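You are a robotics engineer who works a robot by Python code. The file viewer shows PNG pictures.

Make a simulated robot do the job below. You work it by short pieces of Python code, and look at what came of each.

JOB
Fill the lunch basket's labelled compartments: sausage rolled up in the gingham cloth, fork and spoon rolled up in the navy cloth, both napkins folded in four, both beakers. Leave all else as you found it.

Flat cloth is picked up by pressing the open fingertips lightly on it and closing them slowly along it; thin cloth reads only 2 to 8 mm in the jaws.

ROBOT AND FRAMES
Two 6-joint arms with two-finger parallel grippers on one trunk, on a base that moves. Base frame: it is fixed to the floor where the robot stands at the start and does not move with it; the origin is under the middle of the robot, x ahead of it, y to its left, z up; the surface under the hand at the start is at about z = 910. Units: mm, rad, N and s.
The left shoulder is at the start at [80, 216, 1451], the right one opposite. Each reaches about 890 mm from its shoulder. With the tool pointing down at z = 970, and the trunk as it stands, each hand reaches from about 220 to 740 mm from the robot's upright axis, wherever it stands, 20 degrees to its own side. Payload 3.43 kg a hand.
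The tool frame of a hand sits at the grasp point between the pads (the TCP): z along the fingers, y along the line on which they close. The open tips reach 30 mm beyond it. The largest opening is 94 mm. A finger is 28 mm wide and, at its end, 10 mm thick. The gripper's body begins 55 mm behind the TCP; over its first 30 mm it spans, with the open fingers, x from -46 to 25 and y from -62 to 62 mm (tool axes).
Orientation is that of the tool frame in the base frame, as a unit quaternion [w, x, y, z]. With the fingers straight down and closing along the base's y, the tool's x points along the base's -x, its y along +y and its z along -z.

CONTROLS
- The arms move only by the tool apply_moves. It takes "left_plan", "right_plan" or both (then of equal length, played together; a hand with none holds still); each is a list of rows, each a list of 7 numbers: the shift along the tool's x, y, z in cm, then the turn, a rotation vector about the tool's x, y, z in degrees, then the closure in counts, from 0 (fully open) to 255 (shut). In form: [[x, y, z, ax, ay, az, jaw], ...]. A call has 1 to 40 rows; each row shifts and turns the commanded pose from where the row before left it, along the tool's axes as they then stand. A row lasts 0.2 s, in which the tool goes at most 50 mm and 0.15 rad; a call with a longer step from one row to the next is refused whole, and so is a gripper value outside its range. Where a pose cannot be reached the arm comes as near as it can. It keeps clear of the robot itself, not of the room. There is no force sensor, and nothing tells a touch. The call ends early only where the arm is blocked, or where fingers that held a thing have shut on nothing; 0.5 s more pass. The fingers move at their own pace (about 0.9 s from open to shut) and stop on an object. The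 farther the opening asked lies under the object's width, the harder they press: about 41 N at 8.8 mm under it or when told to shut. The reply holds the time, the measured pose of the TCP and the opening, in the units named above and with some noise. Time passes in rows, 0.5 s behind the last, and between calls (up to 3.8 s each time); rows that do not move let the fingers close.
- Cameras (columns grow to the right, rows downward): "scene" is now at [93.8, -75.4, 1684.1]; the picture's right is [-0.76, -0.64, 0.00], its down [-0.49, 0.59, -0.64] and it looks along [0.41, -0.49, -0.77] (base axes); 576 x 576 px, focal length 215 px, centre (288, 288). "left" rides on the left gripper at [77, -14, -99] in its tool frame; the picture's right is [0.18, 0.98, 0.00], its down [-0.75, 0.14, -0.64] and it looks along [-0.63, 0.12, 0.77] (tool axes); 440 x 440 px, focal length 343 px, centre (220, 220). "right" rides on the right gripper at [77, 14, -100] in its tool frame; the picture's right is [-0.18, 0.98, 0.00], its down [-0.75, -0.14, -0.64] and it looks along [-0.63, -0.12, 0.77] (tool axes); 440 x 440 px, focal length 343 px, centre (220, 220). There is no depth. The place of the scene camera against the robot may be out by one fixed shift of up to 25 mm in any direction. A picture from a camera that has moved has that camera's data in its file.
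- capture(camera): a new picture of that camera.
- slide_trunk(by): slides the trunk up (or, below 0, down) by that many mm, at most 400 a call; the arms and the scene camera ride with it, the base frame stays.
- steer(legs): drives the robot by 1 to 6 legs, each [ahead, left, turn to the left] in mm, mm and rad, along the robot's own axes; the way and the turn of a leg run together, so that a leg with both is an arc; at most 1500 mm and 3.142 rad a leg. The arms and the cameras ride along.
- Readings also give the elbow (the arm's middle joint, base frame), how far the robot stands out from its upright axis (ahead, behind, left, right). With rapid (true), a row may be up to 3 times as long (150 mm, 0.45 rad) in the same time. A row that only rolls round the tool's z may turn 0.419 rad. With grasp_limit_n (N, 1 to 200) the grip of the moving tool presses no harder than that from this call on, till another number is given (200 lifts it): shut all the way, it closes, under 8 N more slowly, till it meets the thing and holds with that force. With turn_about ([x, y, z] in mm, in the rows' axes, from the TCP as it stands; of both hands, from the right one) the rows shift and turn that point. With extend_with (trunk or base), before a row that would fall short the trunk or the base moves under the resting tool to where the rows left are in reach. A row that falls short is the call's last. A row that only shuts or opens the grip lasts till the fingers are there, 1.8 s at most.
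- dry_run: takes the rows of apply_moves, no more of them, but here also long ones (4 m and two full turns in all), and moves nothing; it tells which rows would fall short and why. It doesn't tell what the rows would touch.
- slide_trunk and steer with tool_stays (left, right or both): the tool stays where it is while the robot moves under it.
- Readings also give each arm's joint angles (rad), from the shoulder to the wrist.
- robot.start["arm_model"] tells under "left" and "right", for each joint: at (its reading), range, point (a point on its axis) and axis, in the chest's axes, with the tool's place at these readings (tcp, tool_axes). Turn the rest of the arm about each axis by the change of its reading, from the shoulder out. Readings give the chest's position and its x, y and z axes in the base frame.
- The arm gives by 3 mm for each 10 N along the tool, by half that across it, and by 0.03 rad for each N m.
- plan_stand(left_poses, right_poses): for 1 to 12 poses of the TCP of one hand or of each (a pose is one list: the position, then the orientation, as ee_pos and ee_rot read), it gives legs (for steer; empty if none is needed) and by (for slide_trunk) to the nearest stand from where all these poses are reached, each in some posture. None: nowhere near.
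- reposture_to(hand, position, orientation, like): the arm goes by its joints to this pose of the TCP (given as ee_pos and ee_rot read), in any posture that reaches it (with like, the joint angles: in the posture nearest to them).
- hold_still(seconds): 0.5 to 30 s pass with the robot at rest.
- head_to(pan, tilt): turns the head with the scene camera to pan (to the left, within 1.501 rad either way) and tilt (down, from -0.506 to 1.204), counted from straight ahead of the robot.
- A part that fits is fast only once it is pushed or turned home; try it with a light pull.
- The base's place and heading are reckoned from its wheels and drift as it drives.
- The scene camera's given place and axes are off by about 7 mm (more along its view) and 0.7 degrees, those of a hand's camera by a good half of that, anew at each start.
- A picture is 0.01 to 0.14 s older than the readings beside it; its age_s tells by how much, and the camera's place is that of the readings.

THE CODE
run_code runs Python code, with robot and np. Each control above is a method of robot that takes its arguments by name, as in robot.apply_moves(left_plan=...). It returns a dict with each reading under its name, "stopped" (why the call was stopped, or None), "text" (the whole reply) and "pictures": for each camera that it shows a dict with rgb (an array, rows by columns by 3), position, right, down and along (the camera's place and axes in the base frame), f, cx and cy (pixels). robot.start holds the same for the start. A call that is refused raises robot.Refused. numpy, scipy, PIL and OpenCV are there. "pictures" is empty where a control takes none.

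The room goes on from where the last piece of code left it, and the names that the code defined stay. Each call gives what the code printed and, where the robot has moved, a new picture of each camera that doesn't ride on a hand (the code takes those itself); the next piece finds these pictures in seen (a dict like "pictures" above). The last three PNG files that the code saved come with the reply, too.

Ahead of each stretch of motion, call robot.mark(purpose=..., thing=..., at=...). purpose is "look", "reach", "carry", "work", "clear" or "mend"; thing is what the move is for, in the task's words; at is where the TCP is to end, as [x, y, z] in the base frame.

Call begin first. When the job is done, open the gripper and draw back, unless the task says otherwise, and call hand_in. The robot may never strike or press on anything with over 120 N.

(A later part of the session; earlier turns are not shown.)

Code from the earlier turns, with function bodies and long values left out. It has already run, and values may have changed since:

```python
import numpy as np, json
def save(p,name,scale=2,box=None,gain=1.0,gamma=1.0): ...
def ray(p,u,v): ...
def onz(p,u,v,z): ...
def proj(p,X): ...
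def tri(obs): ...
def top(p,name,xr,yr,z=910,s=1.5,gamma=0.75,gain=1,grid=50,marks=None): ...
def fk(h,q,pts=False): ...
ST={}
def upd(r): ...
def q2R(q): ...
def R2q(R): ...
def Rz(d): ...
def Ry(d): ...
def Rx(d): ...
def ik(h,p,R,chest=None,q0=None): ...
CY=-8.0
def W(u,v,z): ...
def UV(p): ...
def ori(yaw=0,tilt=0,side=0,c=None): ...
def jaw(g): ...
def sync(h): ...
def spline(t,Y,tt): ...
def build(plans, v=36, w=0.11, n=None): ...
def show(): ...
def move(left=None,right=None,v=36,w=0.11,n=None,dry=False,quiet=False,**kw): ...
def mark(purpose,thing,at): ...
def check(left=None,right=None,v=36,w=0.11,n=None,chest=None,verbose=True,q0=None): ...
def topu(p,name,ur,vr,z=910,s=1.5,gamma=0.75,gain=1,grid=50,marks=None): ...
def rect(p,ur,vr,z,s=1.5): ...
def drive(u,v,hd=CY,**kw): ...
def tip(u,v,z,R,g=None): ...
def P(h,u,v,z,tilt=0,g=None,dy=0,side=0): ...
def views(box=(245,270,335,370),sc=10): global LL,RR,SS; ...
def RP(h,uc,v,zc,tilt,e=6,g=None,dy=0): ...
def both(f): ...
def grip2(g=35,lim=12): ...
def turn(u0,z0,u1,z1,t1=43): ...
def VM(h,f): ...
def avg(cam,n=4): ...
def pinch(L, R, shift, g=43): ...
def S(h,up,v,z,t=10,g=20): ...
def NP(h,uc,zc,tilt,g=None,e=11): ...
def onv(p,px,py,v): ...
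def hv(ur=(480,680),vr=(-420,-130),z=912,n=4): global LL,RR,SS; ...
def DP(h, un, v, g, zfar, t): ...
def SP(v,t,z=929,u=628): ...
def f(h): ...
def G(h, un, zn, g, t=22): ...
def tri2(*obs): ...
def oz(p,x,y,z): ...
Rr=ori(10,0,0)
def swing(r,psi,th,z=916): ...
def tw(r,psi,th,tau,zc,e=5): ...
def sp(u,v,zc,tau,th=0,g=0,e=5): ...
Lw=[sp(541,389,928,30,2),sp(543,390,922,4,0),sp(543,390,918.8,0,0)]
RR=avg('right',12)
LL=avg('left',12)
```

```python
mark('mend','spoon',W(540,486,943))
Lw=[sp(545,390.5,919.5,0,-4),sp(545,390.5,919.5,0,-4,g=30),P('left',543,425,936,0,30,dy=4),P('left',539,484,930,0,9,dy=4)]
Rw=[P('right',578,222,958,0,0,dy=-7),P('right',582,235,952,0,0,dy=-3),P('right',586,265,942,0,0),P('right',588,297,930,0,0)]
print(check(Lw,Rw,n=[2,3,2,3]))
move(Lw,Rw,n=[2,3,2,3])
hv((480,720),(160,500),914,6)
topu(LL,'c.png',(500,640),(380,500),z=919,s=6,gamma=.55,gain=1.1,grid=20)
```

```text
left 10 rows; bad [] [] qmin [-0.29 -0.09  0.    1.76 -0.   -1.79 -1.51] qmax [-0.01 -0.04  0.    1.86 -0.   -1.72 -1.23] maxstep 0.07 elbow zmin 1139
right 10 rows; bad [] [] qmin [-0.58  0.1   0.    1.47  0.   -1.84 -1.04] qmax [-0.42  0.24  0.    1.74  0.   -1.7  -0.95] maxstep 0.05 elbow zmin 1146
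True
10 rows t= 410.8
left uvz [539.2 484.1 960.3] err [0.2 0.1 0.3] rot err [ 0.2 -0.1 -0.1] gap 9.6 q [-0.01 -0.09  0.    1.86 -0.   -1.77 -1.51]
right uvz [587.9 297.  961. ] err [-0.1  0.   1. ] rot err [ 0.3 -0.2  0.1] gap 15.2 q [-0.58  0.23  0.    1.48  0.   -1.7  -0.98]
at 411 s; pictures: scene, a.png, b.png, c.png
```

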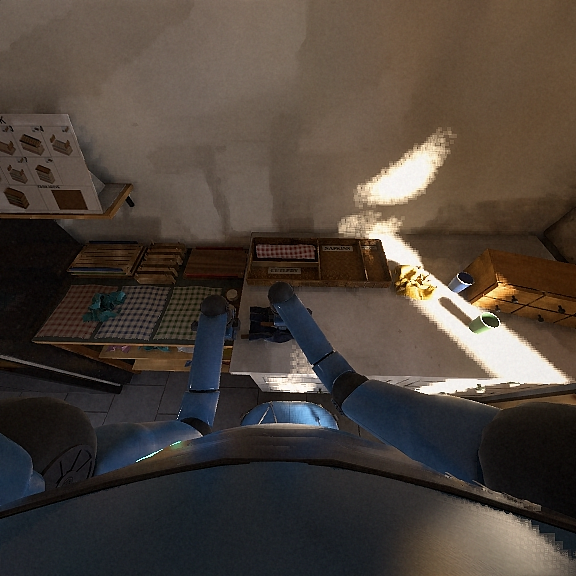

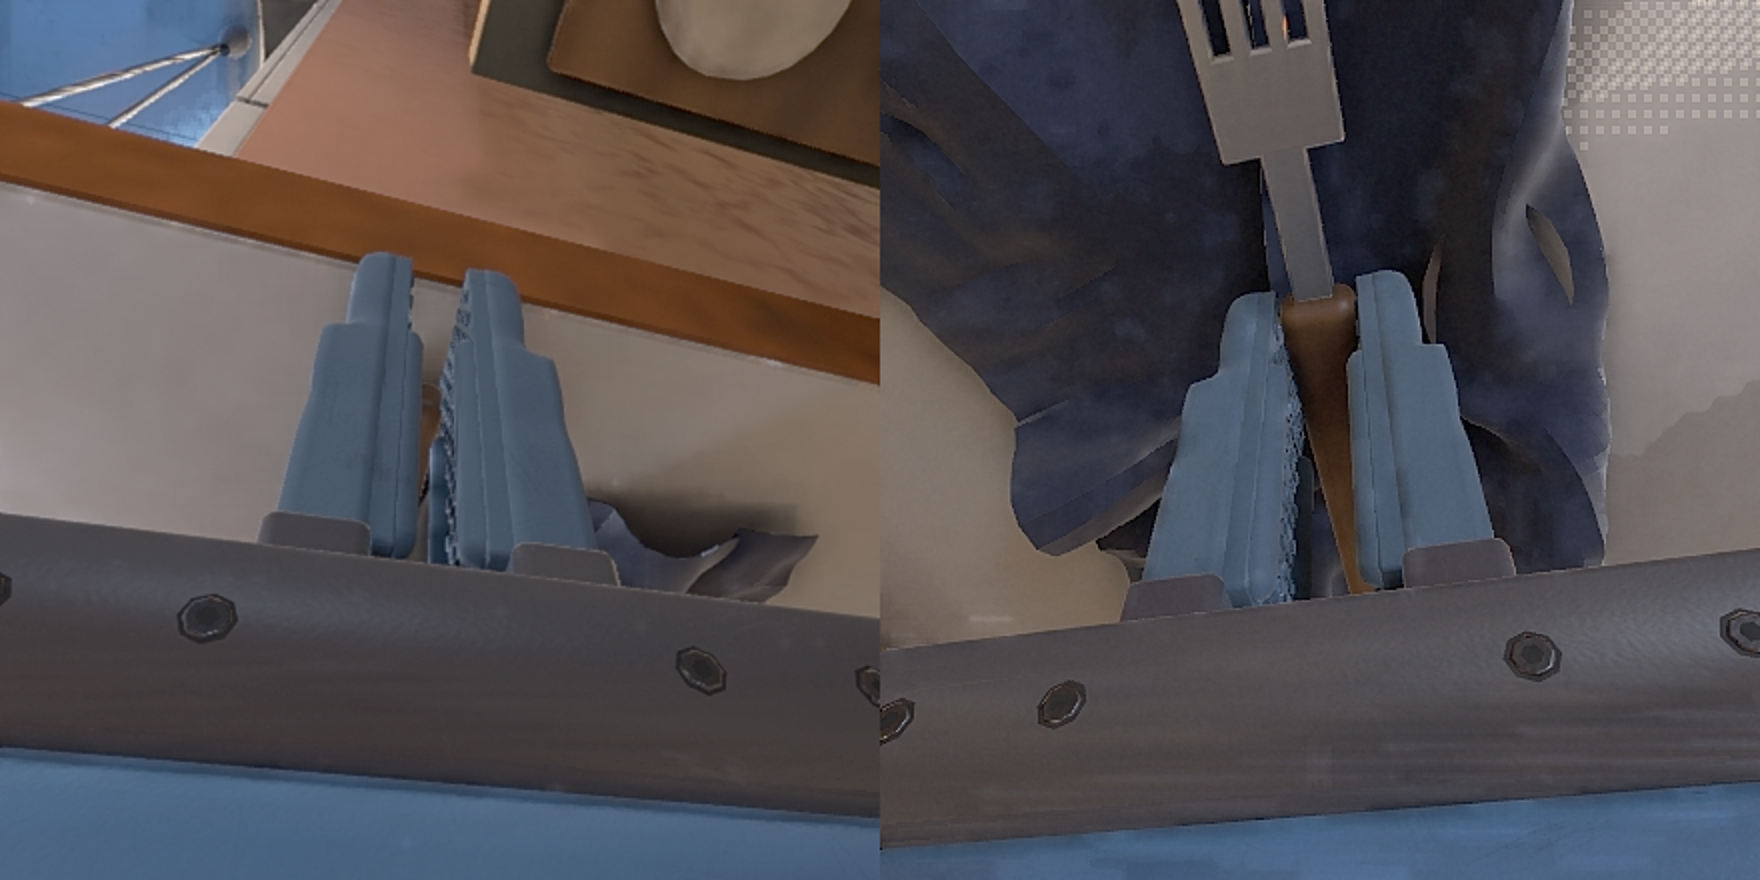

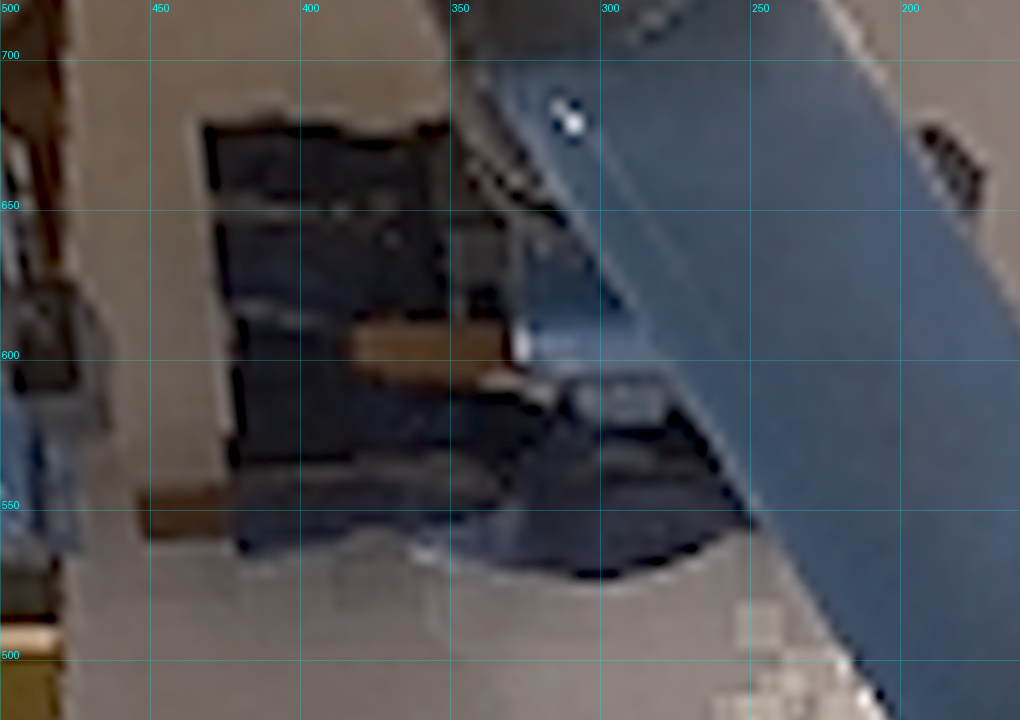

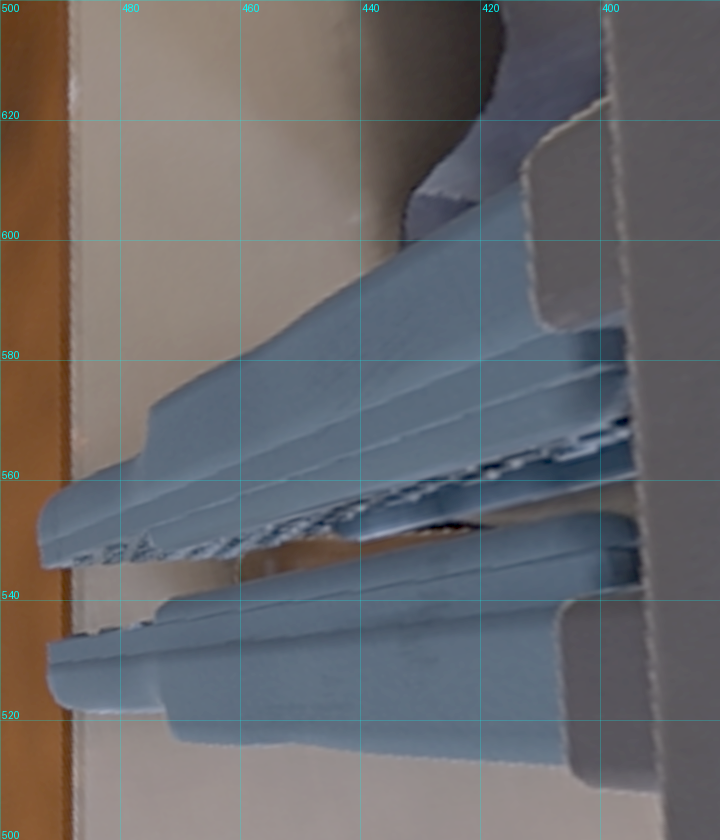

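```python
RR=avg('right',12)
topu(RR,'a.png',(500,700),(200,400),z=914,s=5,gamma=.5,gain=1.3,grid=20)
save(RR,'b.png',4,(140,0,400,300),gamma=.5,gain=1.3)
```

```text
at 411 s; pictures: a.png, b.png
```

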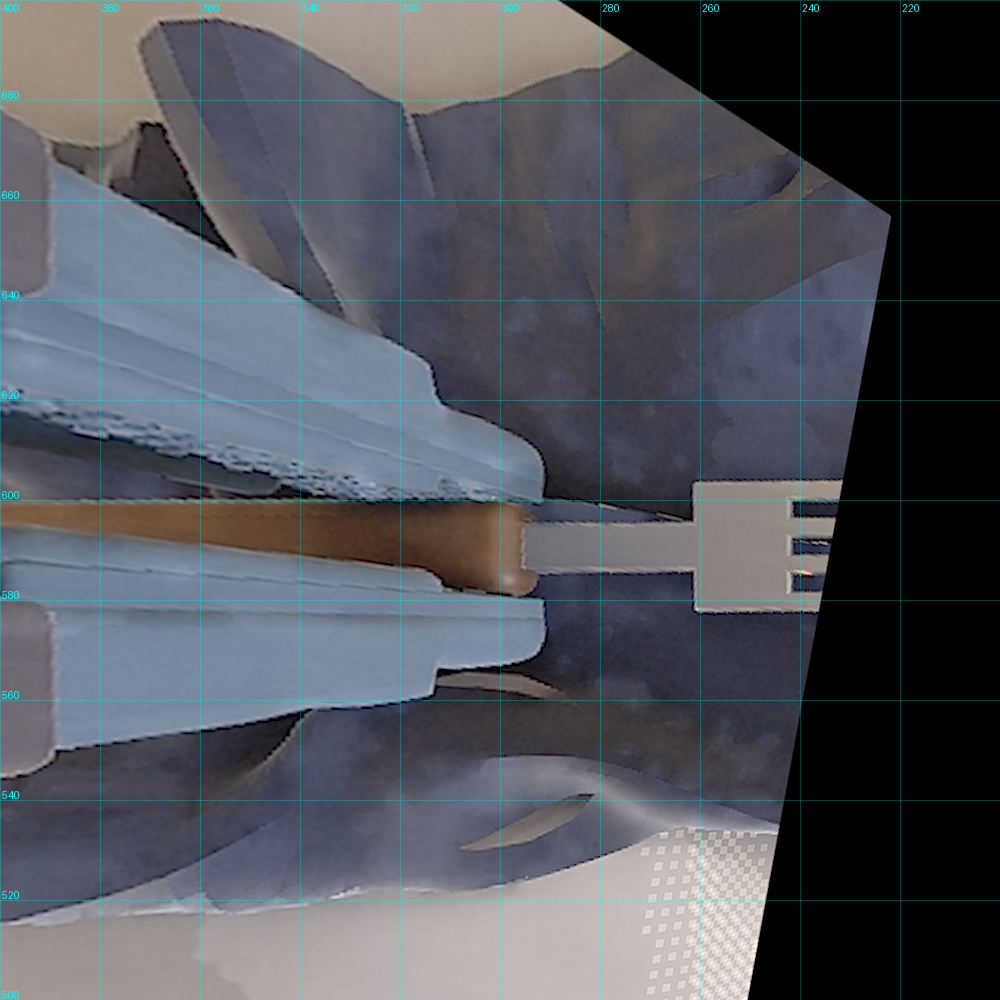

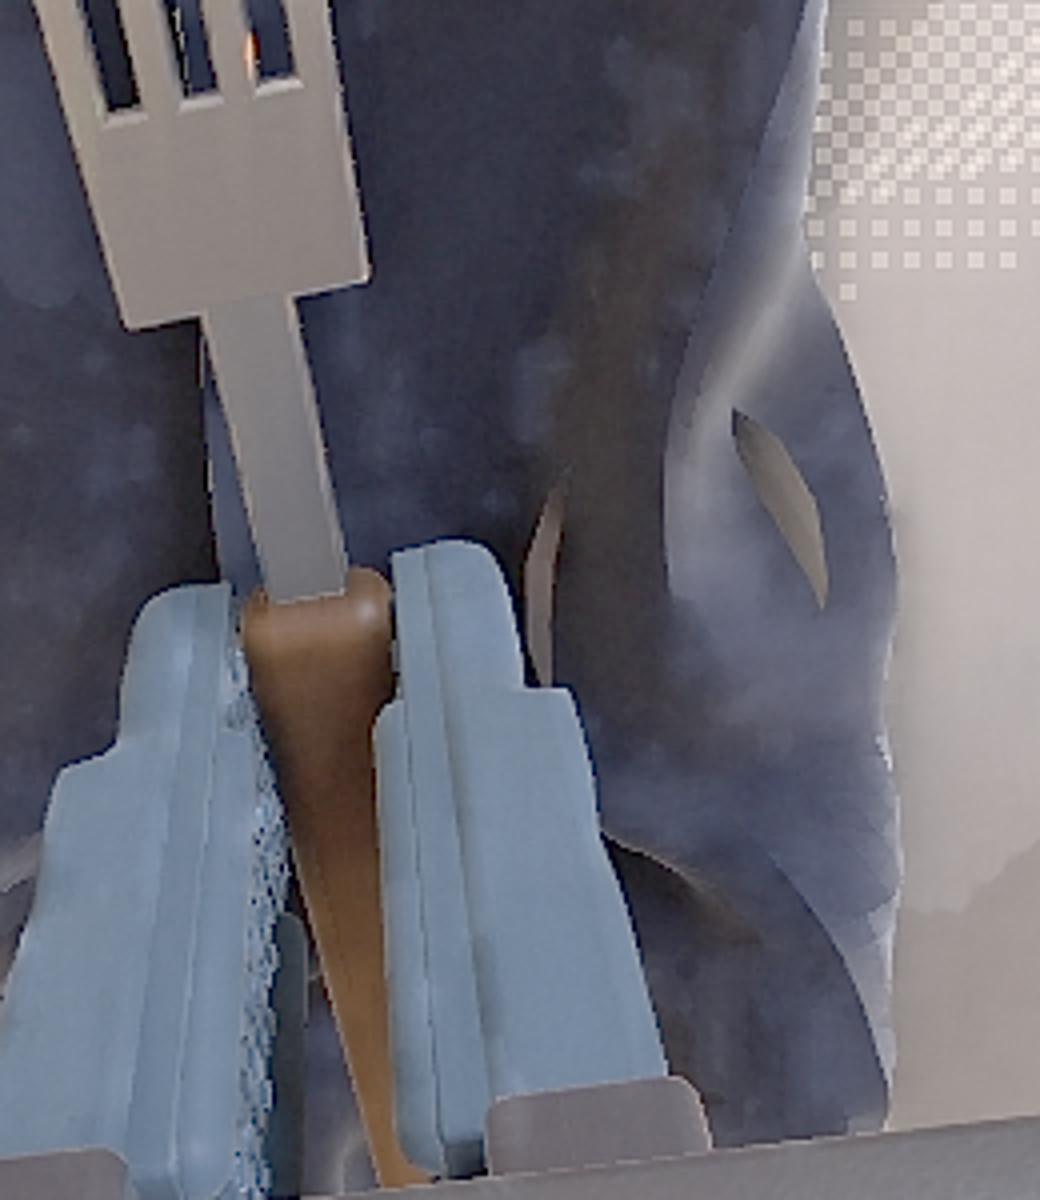

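```python
mark('mend','spoon',W(543,449,943))
Lw=[P('left',541,481,918,0,9,dy=4),P('left',541.5,478,912.6,0,9,dy=4),P('left',543,449,912.8,0,9,dy=2)]
Rw=[P('right',603,295,917,0,0),P('right',603,295,910.8,0,0),P('right',603,295,910.8,0,0)]
move(Lw,Rw,n=[2,2,4])
hv((480,720),(160,500),914,6)
```

```text
8 rows t= 412.9
left uvz [543.1 449.1 942.6] err [ 0.1  0.1 -0.2] rot err [ 0.4 -0.1  0.2] gap 9.6 q [-0.12 -0.08  0.    1.79 -0.01 -1.72 -1.44]
right uvz [603.2 294.9 942. ] err [ 0.2 -0.1  1.2] rot err [ 0.3 -0.2  0.1] gap 15.2 q [-0.56  0.27  0.    1.37  0.   -1.63 -1.  ]
at 413 s; pictures: scene, a.png, b.png
```

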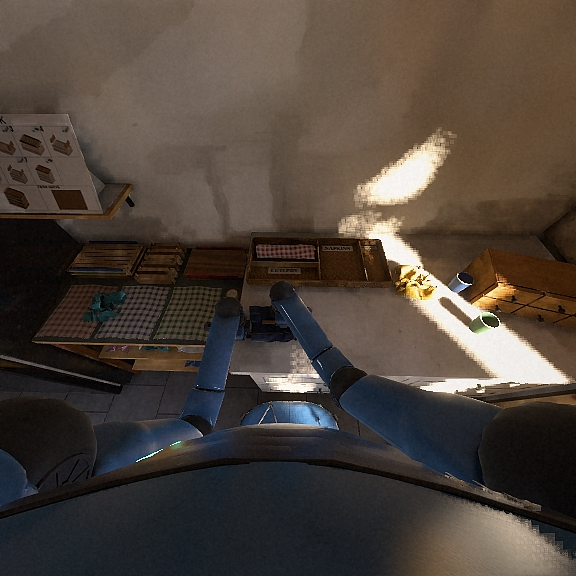

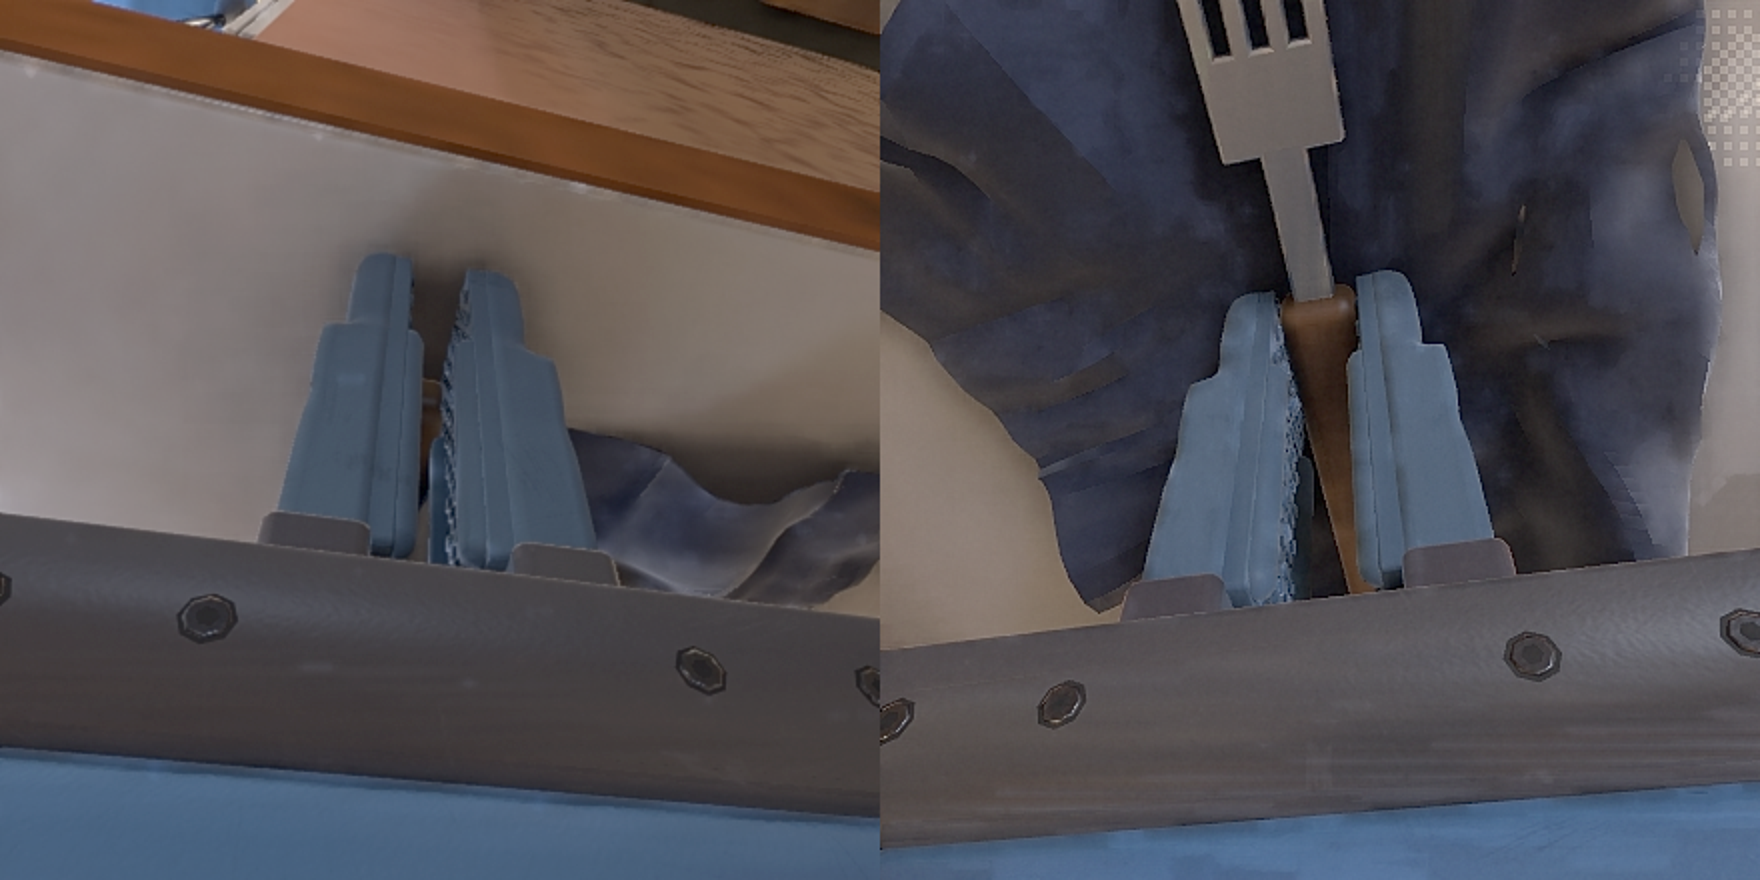

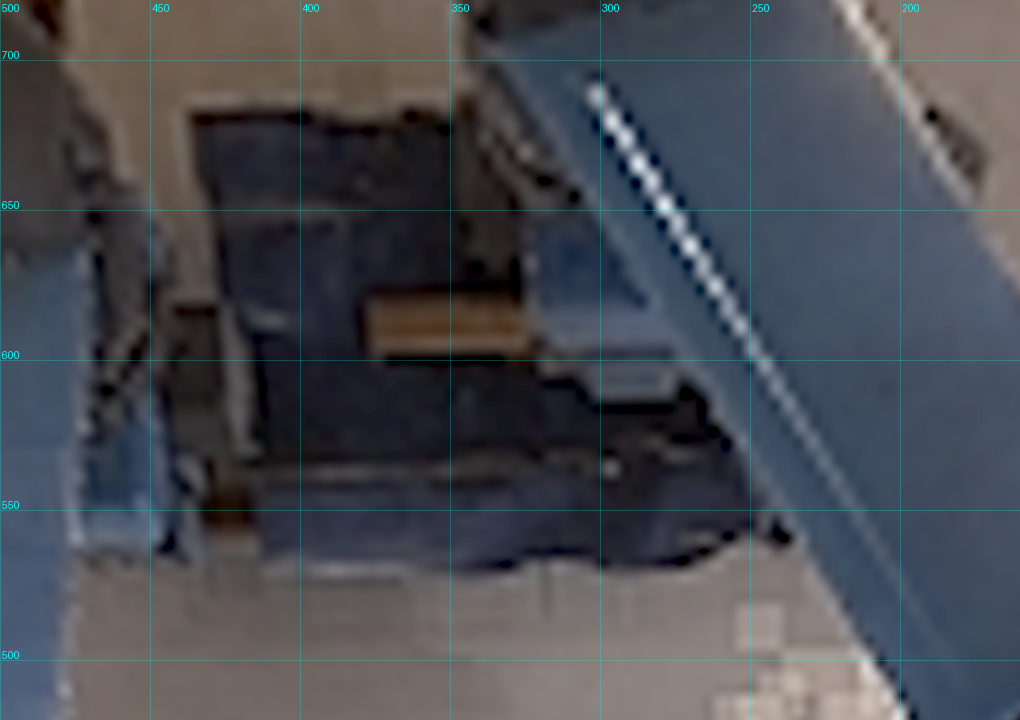

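```python
move([P('left',544,424,913,0,9,dy=1)],None,n=[4])
hv((480,720),(160,500),914,6)
```

```text
4 rows t= 413.9
left uvz [544.1 424.  942.4] err [ 0.1  0.  -0.6] rot err [ 0.5 -0.2  0.1] gap 9.6 q [-0.19 -0.07  0.    1.78 -0.01 -1.71 -1.38]
right uvz [603.4 294.7 942. ] err [ 0.4 -0.3  1.2] rot err [ 0.2 -0.2  0.1] gap 15.2 q [-0.56  0.27  0.    1.37  0.   -1.63 -1.  ]
at 414 s; pictures: scene, a.png, b.png
```

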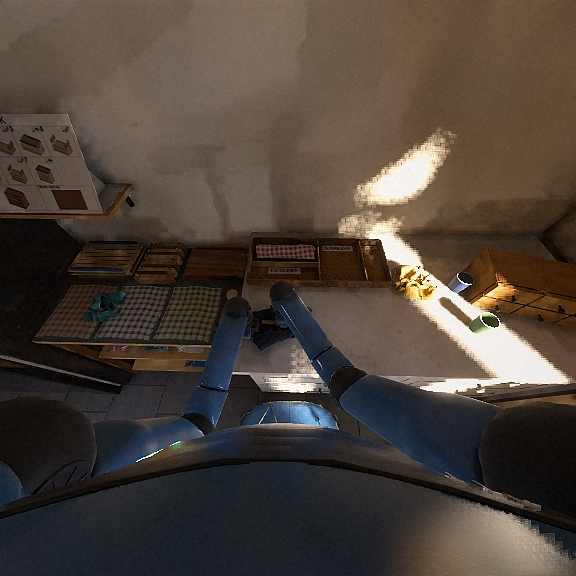

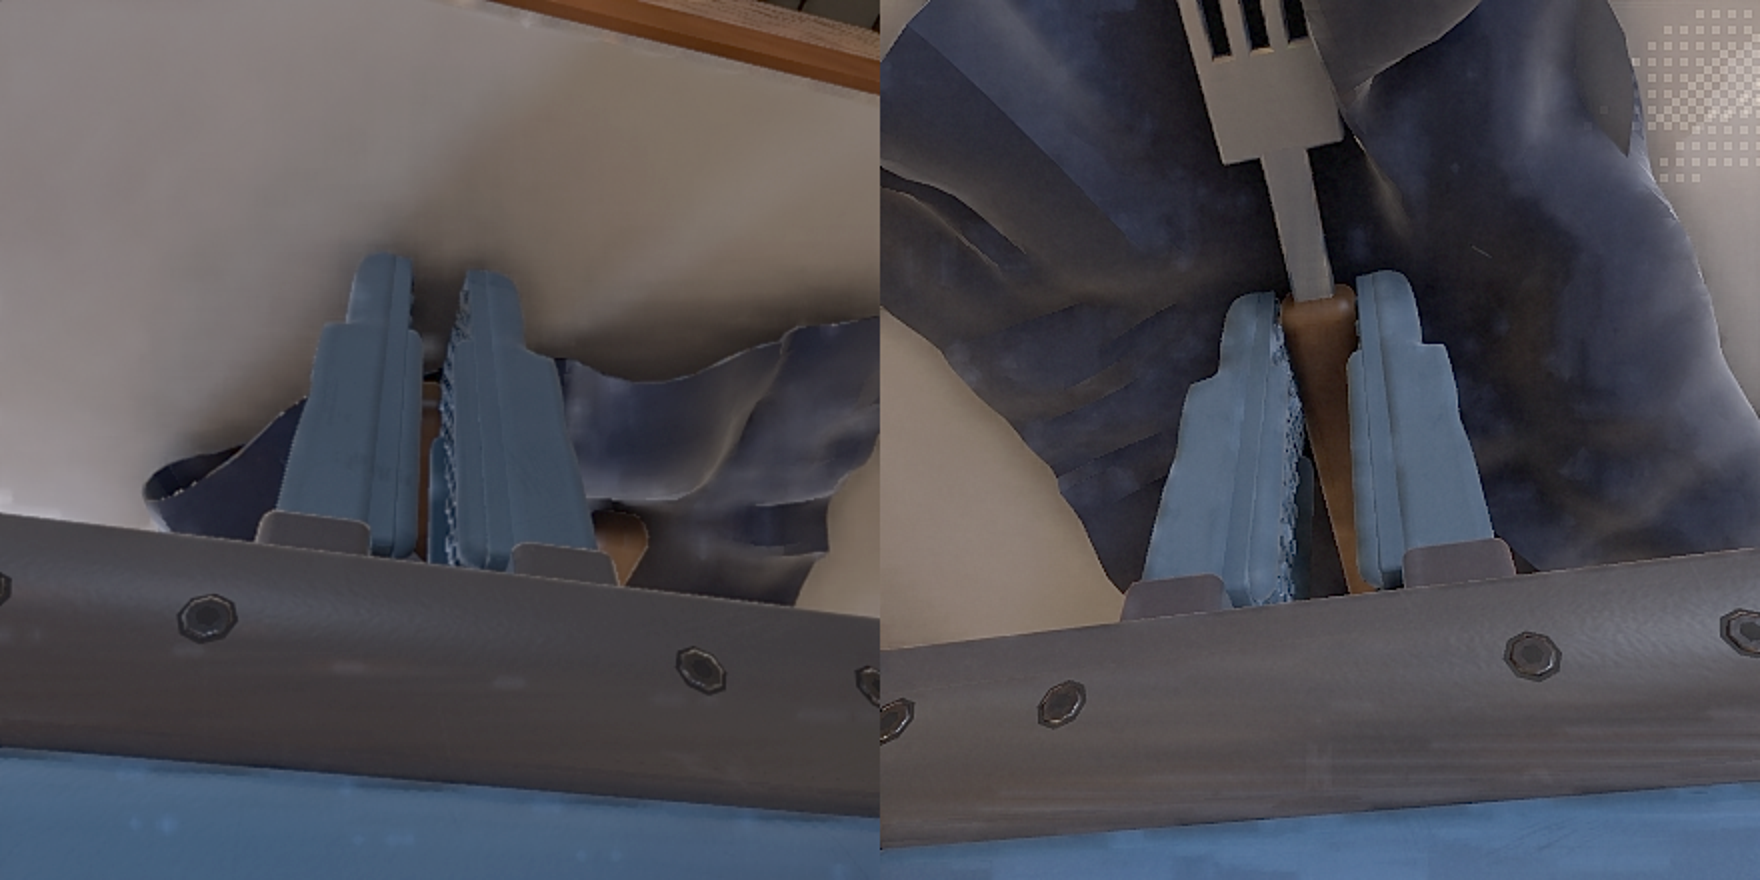

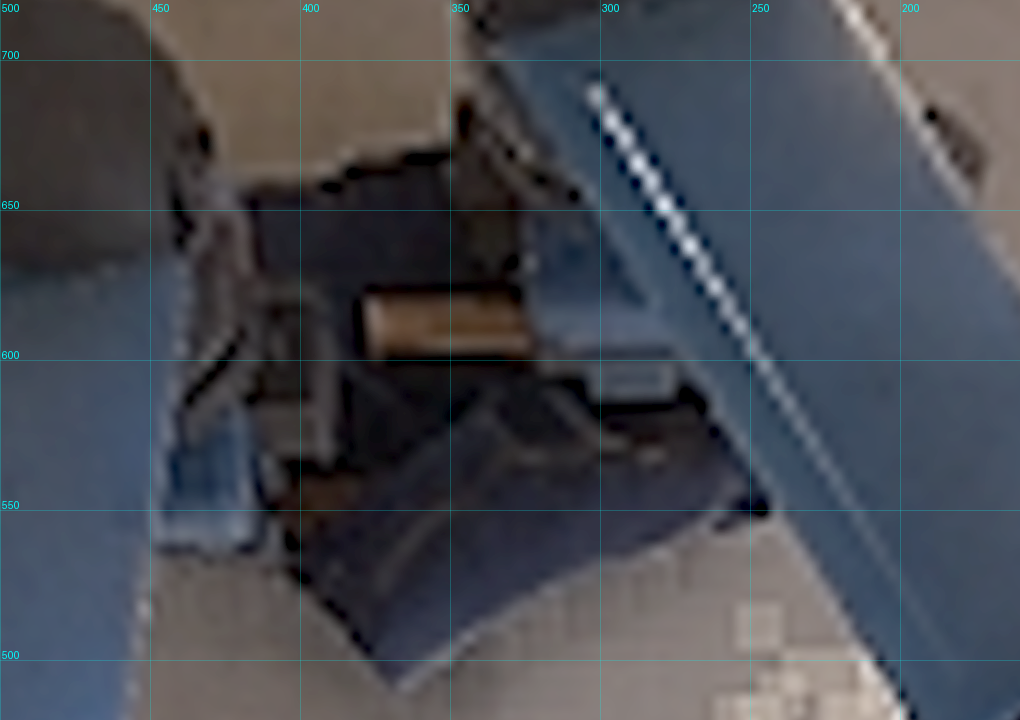

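```python
mark('mend','spoon',W(547,402,942))
move([P('left',544,428,913,0,28,dy=4),P('left',545.5,414,912.6,0,28,dy=6)],None,n=[3,2])
LL=avg('left',10)
save(LL,'a.png',2,gamma=.55,gain=1.2)
topu(LL,'b.png',(490,630),(330,450),z=921,s=6,gamma=.55,gain=1.2,grid=20)
```

```text
5 rows t= 415.4
left uvz [544.8 414.3 942.2] err [-0.7  0.3 -0.4] rot err [ 0.6 -0.1  0.1] gap 27.8 q [-0.22 -0.06  0.    1.77 -0.01 -1.72 -1.26]
right uvz [603.3 294.7 942. ] err [ 0.3 -0.3  1.2] rot err [ 0.2 -0.2  0.1] gap 15.2 q [-0.56  0.27  0.    1.37  0.   -1.63 -1.  ]
at 415 s; pictures: scene, a.png, b.png
```

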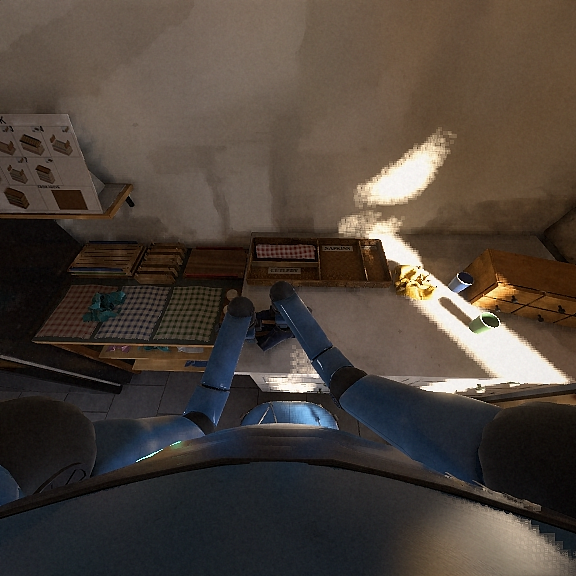

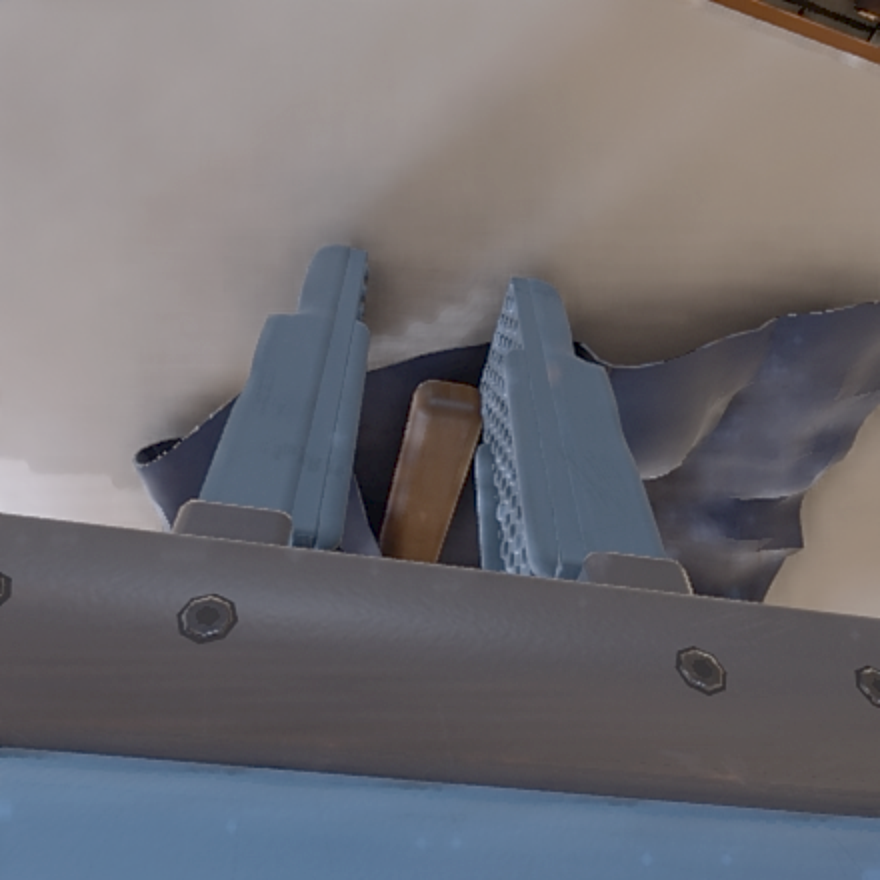

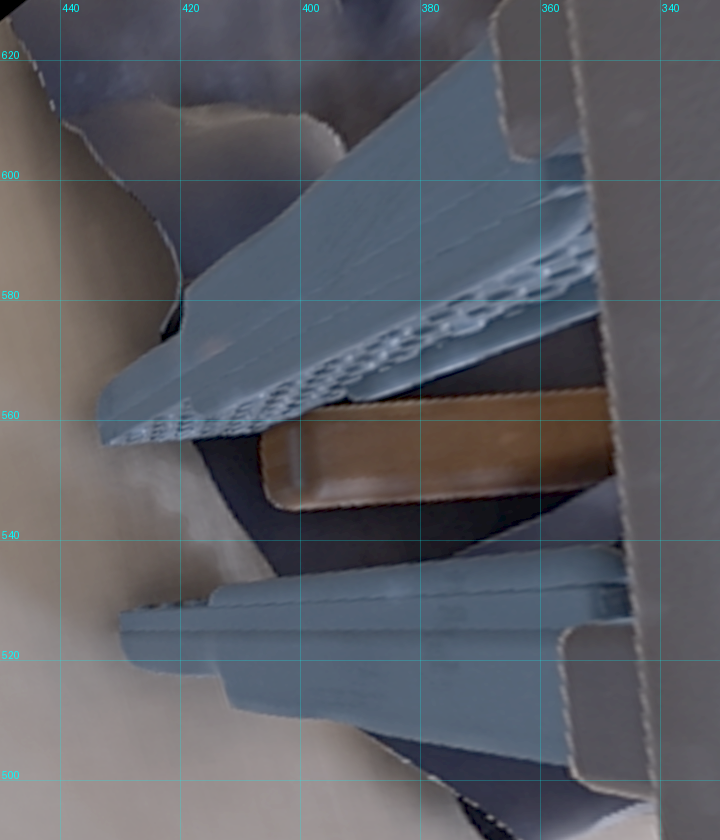

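```python
mark('mend','spoon',W(554.5,388,943))
move([P('left',552.5,413,914,0,28,dy=4.5),P('left',554.5,388,914,0,26,dy=4.5),P('left',554.5,388,913.3,0,22,dy=4.5)],
     [P('right',603,295,910,0,0),P('right',603,295,908,0,0),P('right',603,295,907,0,0)],n=[1,2,1],quiet=True)
move([P('left',554.5,388,913.3,0,0,dy=4.5)],None,n=[1],grasp_limit_n=35)
mark('mend','spoon',W(550,445,947))
move([P('left',553,405,916,0,0,dy=4),P('left',549,445,917,0,0,dy=2)],None,n=[2,4])
hv((480,720),(160,500),914,6)
```

```text
1 rows t= 418.4
left uvz [553.8 387.9 943.3] err [-0.7 -0.1  0. ] rot err [ 0.4 -0.1 -0.3] gap 0.0 q [-0.29 -0.02  0.    1.73 -0.01 -1.71 -1.23]
right uvz [603.7 295.  941.6] err [ 0.7 -0.   4.6] rot err [ 0.2 -0.2  0.1] gap 14.8 q [-0.56  0.27  0.    1.36  0.   -1.63 -1.  ]
6 rows t= 420.0
left uvz [548.9 444.8 947.2] err [-0.1 -0.2  0.2] rot err [ 0.1 -0.1  0.1] gap 0.0 q [-0.12 -0.06  0.    1.79 -0.   -1.73 -1.43]
right uvz [603.7 295.  941.5] err [ 0.7 -0.   4.5] rot err [ 0.2 -0.2  0.1] gap 14.8 q [-0.56  0.27  0.    1.36  0.   -1.63 -1.  ]
at 420 s; pictures: scene, a.png, b.png
```

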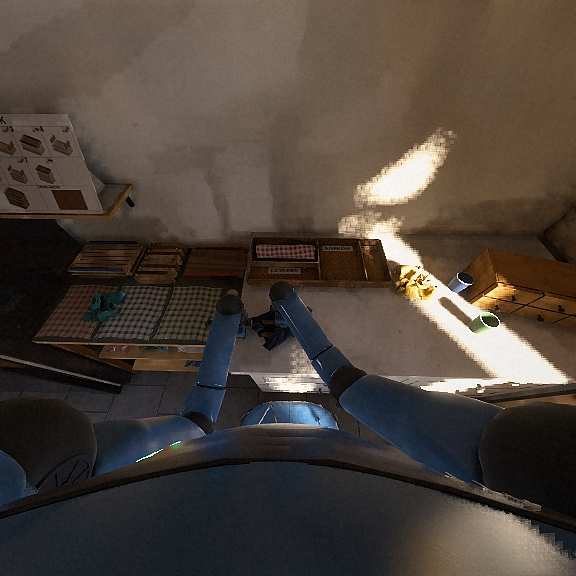

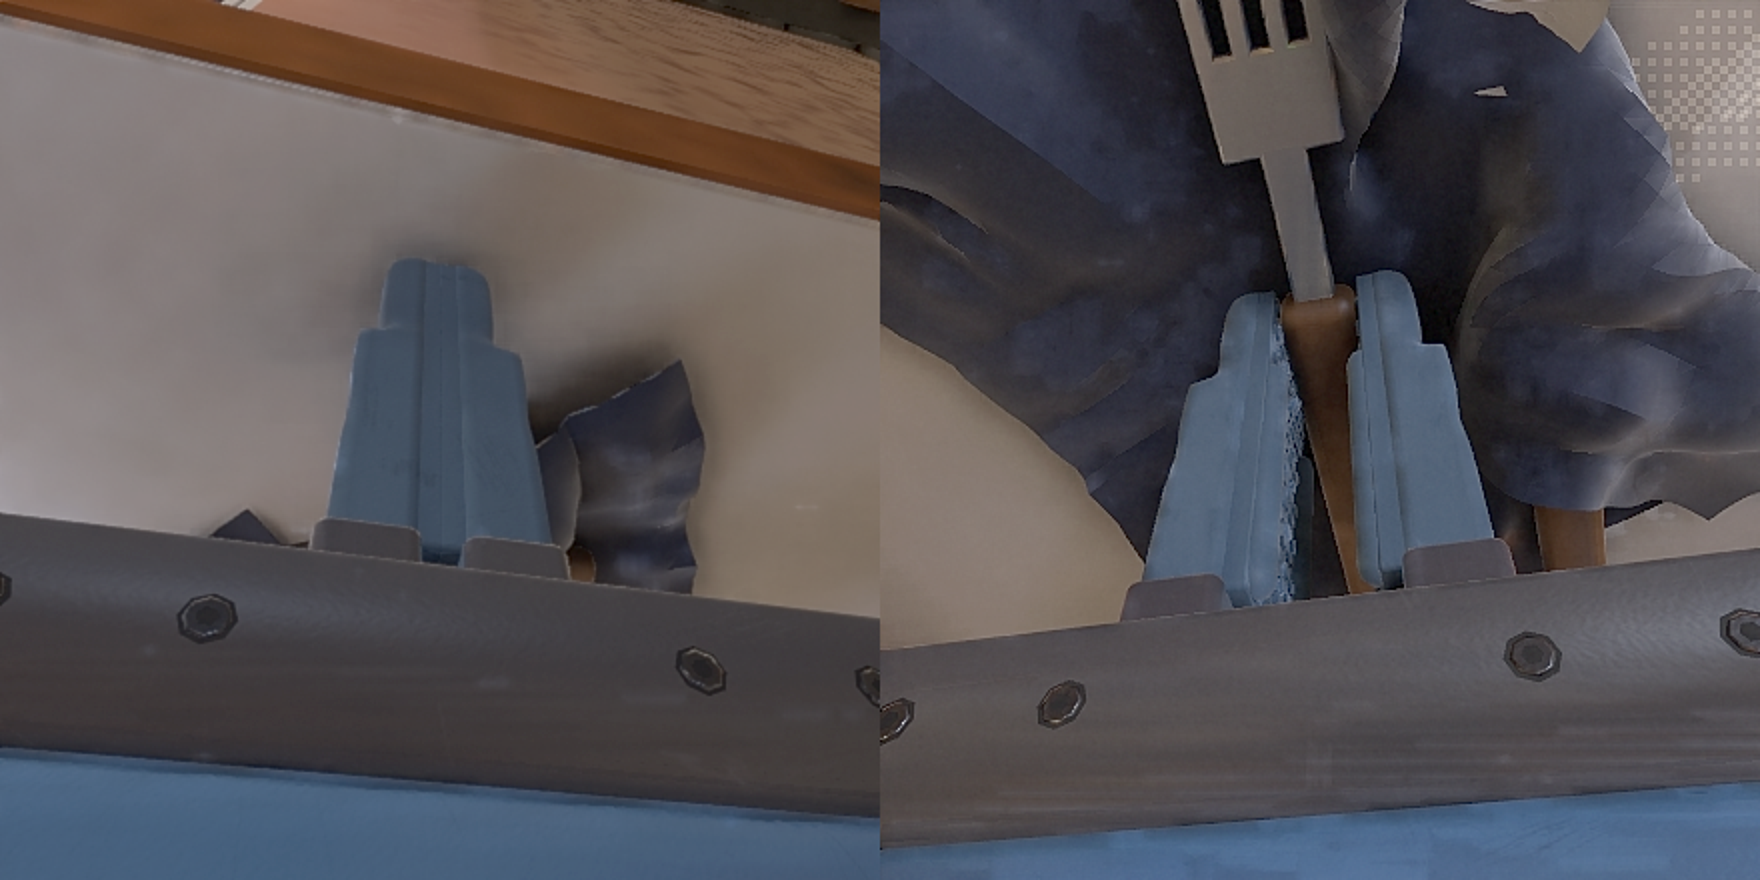

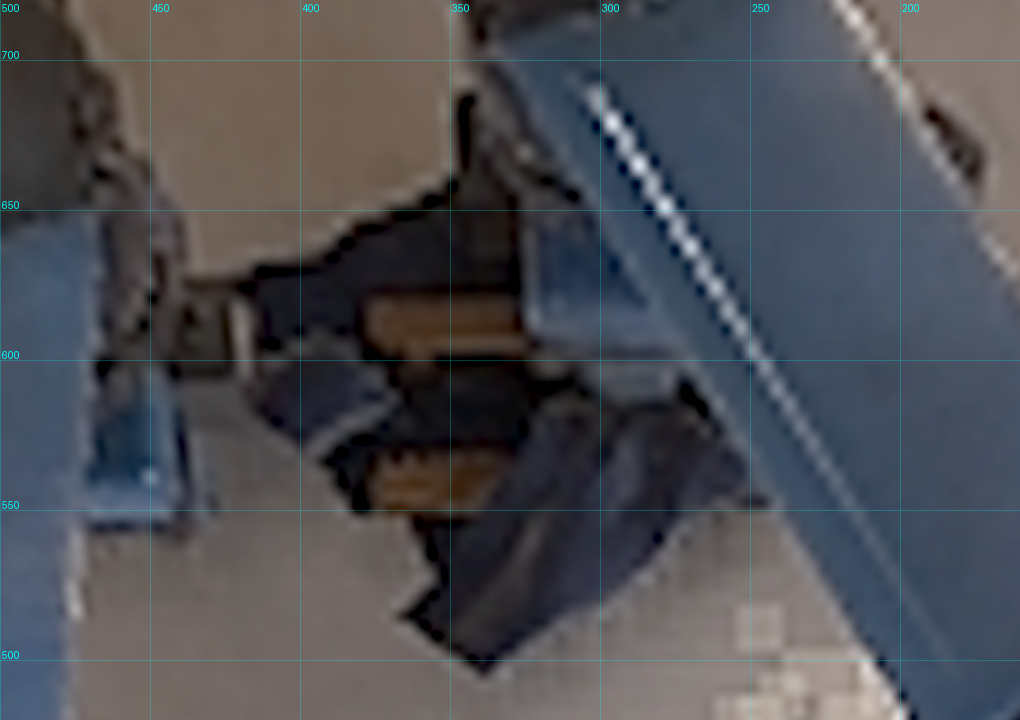

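```python
mark('mend','fork',W(600,70,940.3))
Rw=[P('right',606,293,945,0,0),P('right',604,200,965,0,0),P('right',600,75,930,0,0),P('right',600,70,910.4,0,0)]
Lw=[P('left',551,440,935,0,8,dy=2),P('left',556,400,958,0,24,dy=3),P('left',557,380,960,0,26,dy=3),P('left',557,378,958,0,26,dy=3)]
print(check(Lw,Rw,v=[25,40,40,10]))
move(Lw,Rw,v=[25,40,40,10])
hv((460,720),(140,460),914,6)
```

```text
left 12 rows; bad [] [] qmin [-0.31 -0.06  0.    1.79  0.   -1.86 -1.43] qmax [-0.12  0.01  0.    1.86  0.   -1.73 -1.23] maxstep 0.06 elbow zmin 1139
right 12 rows; bad [] [] qmin [-0.56  0.06  0.    1.34  0.   -1.84 -1.51] qmax [-0.04  0.28  0.    1.73  0.   -1.62 -1.  ] maxstep 0.1 elbow zmin 1143
True
12 rows t= 423.0
left uvz [556.8 377.3 987.2] err [-0.2 -0.7 -0.8] rot err [ 0.6 -0.3 -0.1] gap 27.4 q [-0.32  0.01  0.    1.84 -0.01 -1.85 -1.22]
right uvz [600.8  70.4 940.1] err [ 0.8  0.4 -0.3] rot err [ 0.3 -0.2  0.1] gap 14.8 q [-0.04  0.06  0.    1.64  0.   -1.69 -1.52]
at 423 s; pictures: scene, a.png, b.png
```

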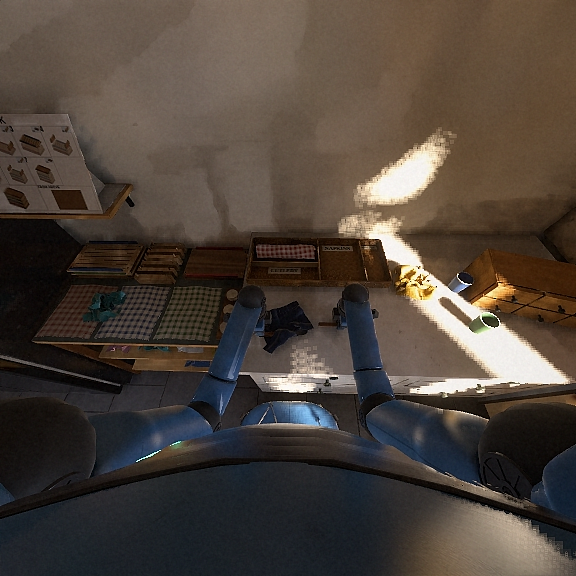

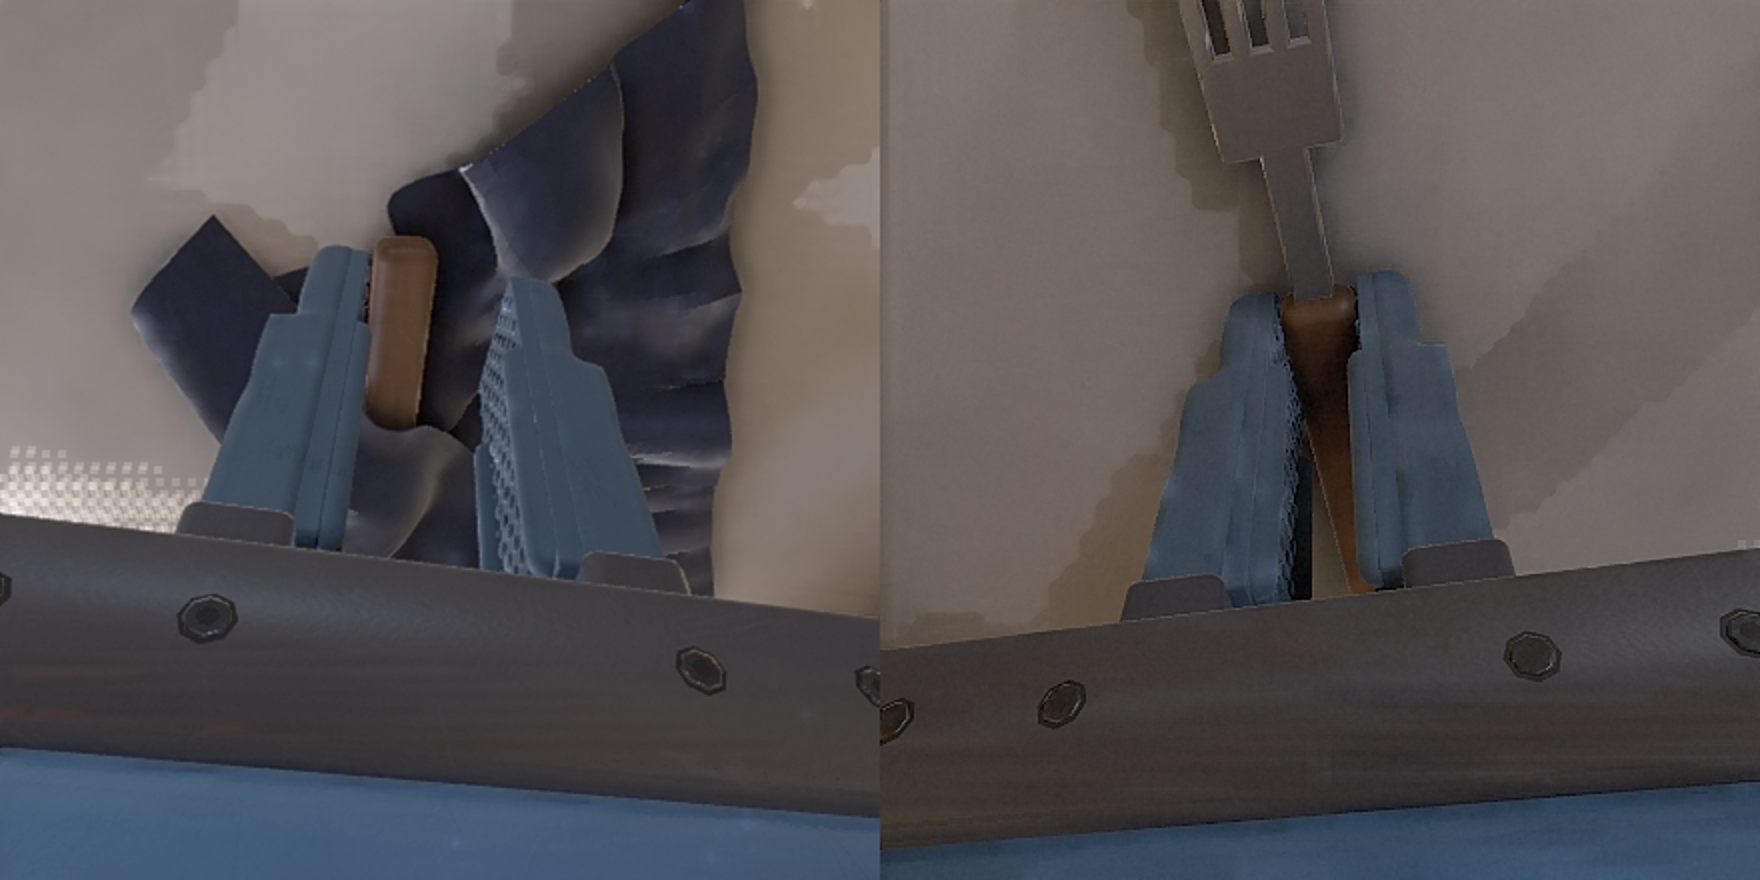

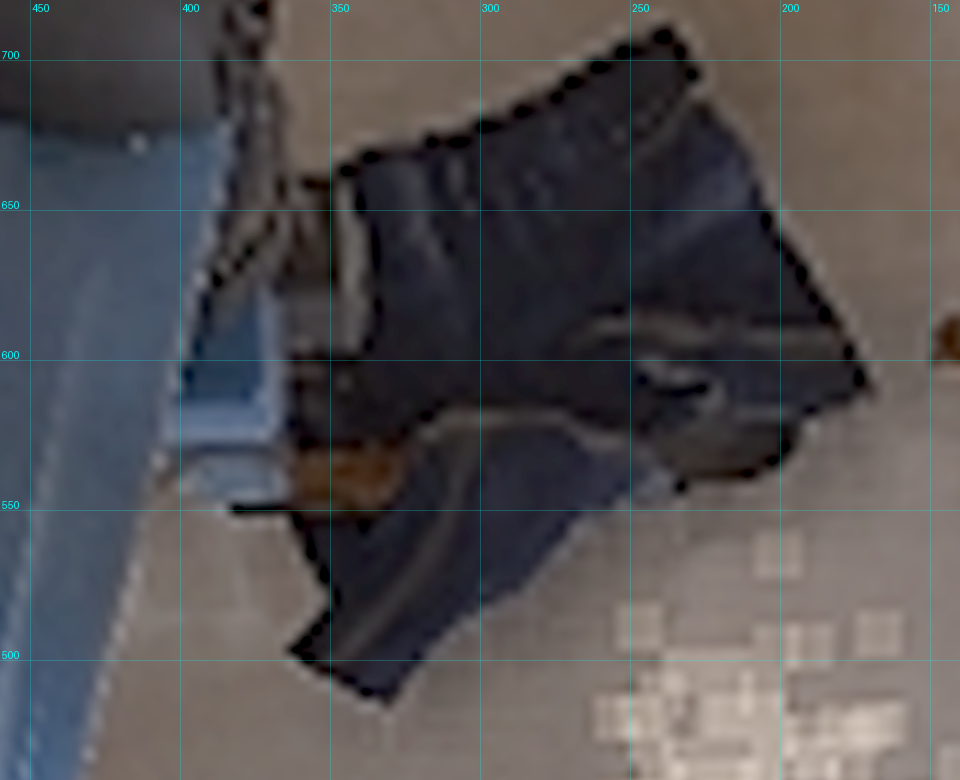

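```python
LL=avg('left',10)
topu(LL,'c.png',(490,630),(300,420),z=921,s=6,gamma=.55,gain=1.2,grid=20)
mark('mend','navy cloth',W(598,178,975))
Rw=[P('right',600.3,70,910.6,0,30),P('right',600,75,945,0,30),P('right',598,170,950,0,6,dy=10)]
move(None,Rw,n=[3,2,4])
RR=avg('right',10)
save(RR,'a.png',2,gamma=.55,gain=1.2)
topu(RR,'b.png',(520,660),(130,290),z=914,s=6,gamma=.55,gain=1.2,grid=20)
```

```text
9 rows t= 425.9
left uvz [556.8 377.4 987.3] err [-0.2 -0.6 -0.7] rot err [ 0.6 -0.3 -0.1] gap 27.4 q [-0.32  0.01  0.    1.84 -0.01 -1.85 -1.22]
right uvz [598.2 170.5 979.7] err [ 0.2  0.5 -0.3] rot err [ 0.  -0.2  0.3] gap 8.9 q [-0.3   0.11  0.    1.7   0.   -1.8  -1.44]
at 426 s; pictures: scene, c.png, a.png, b.png
```

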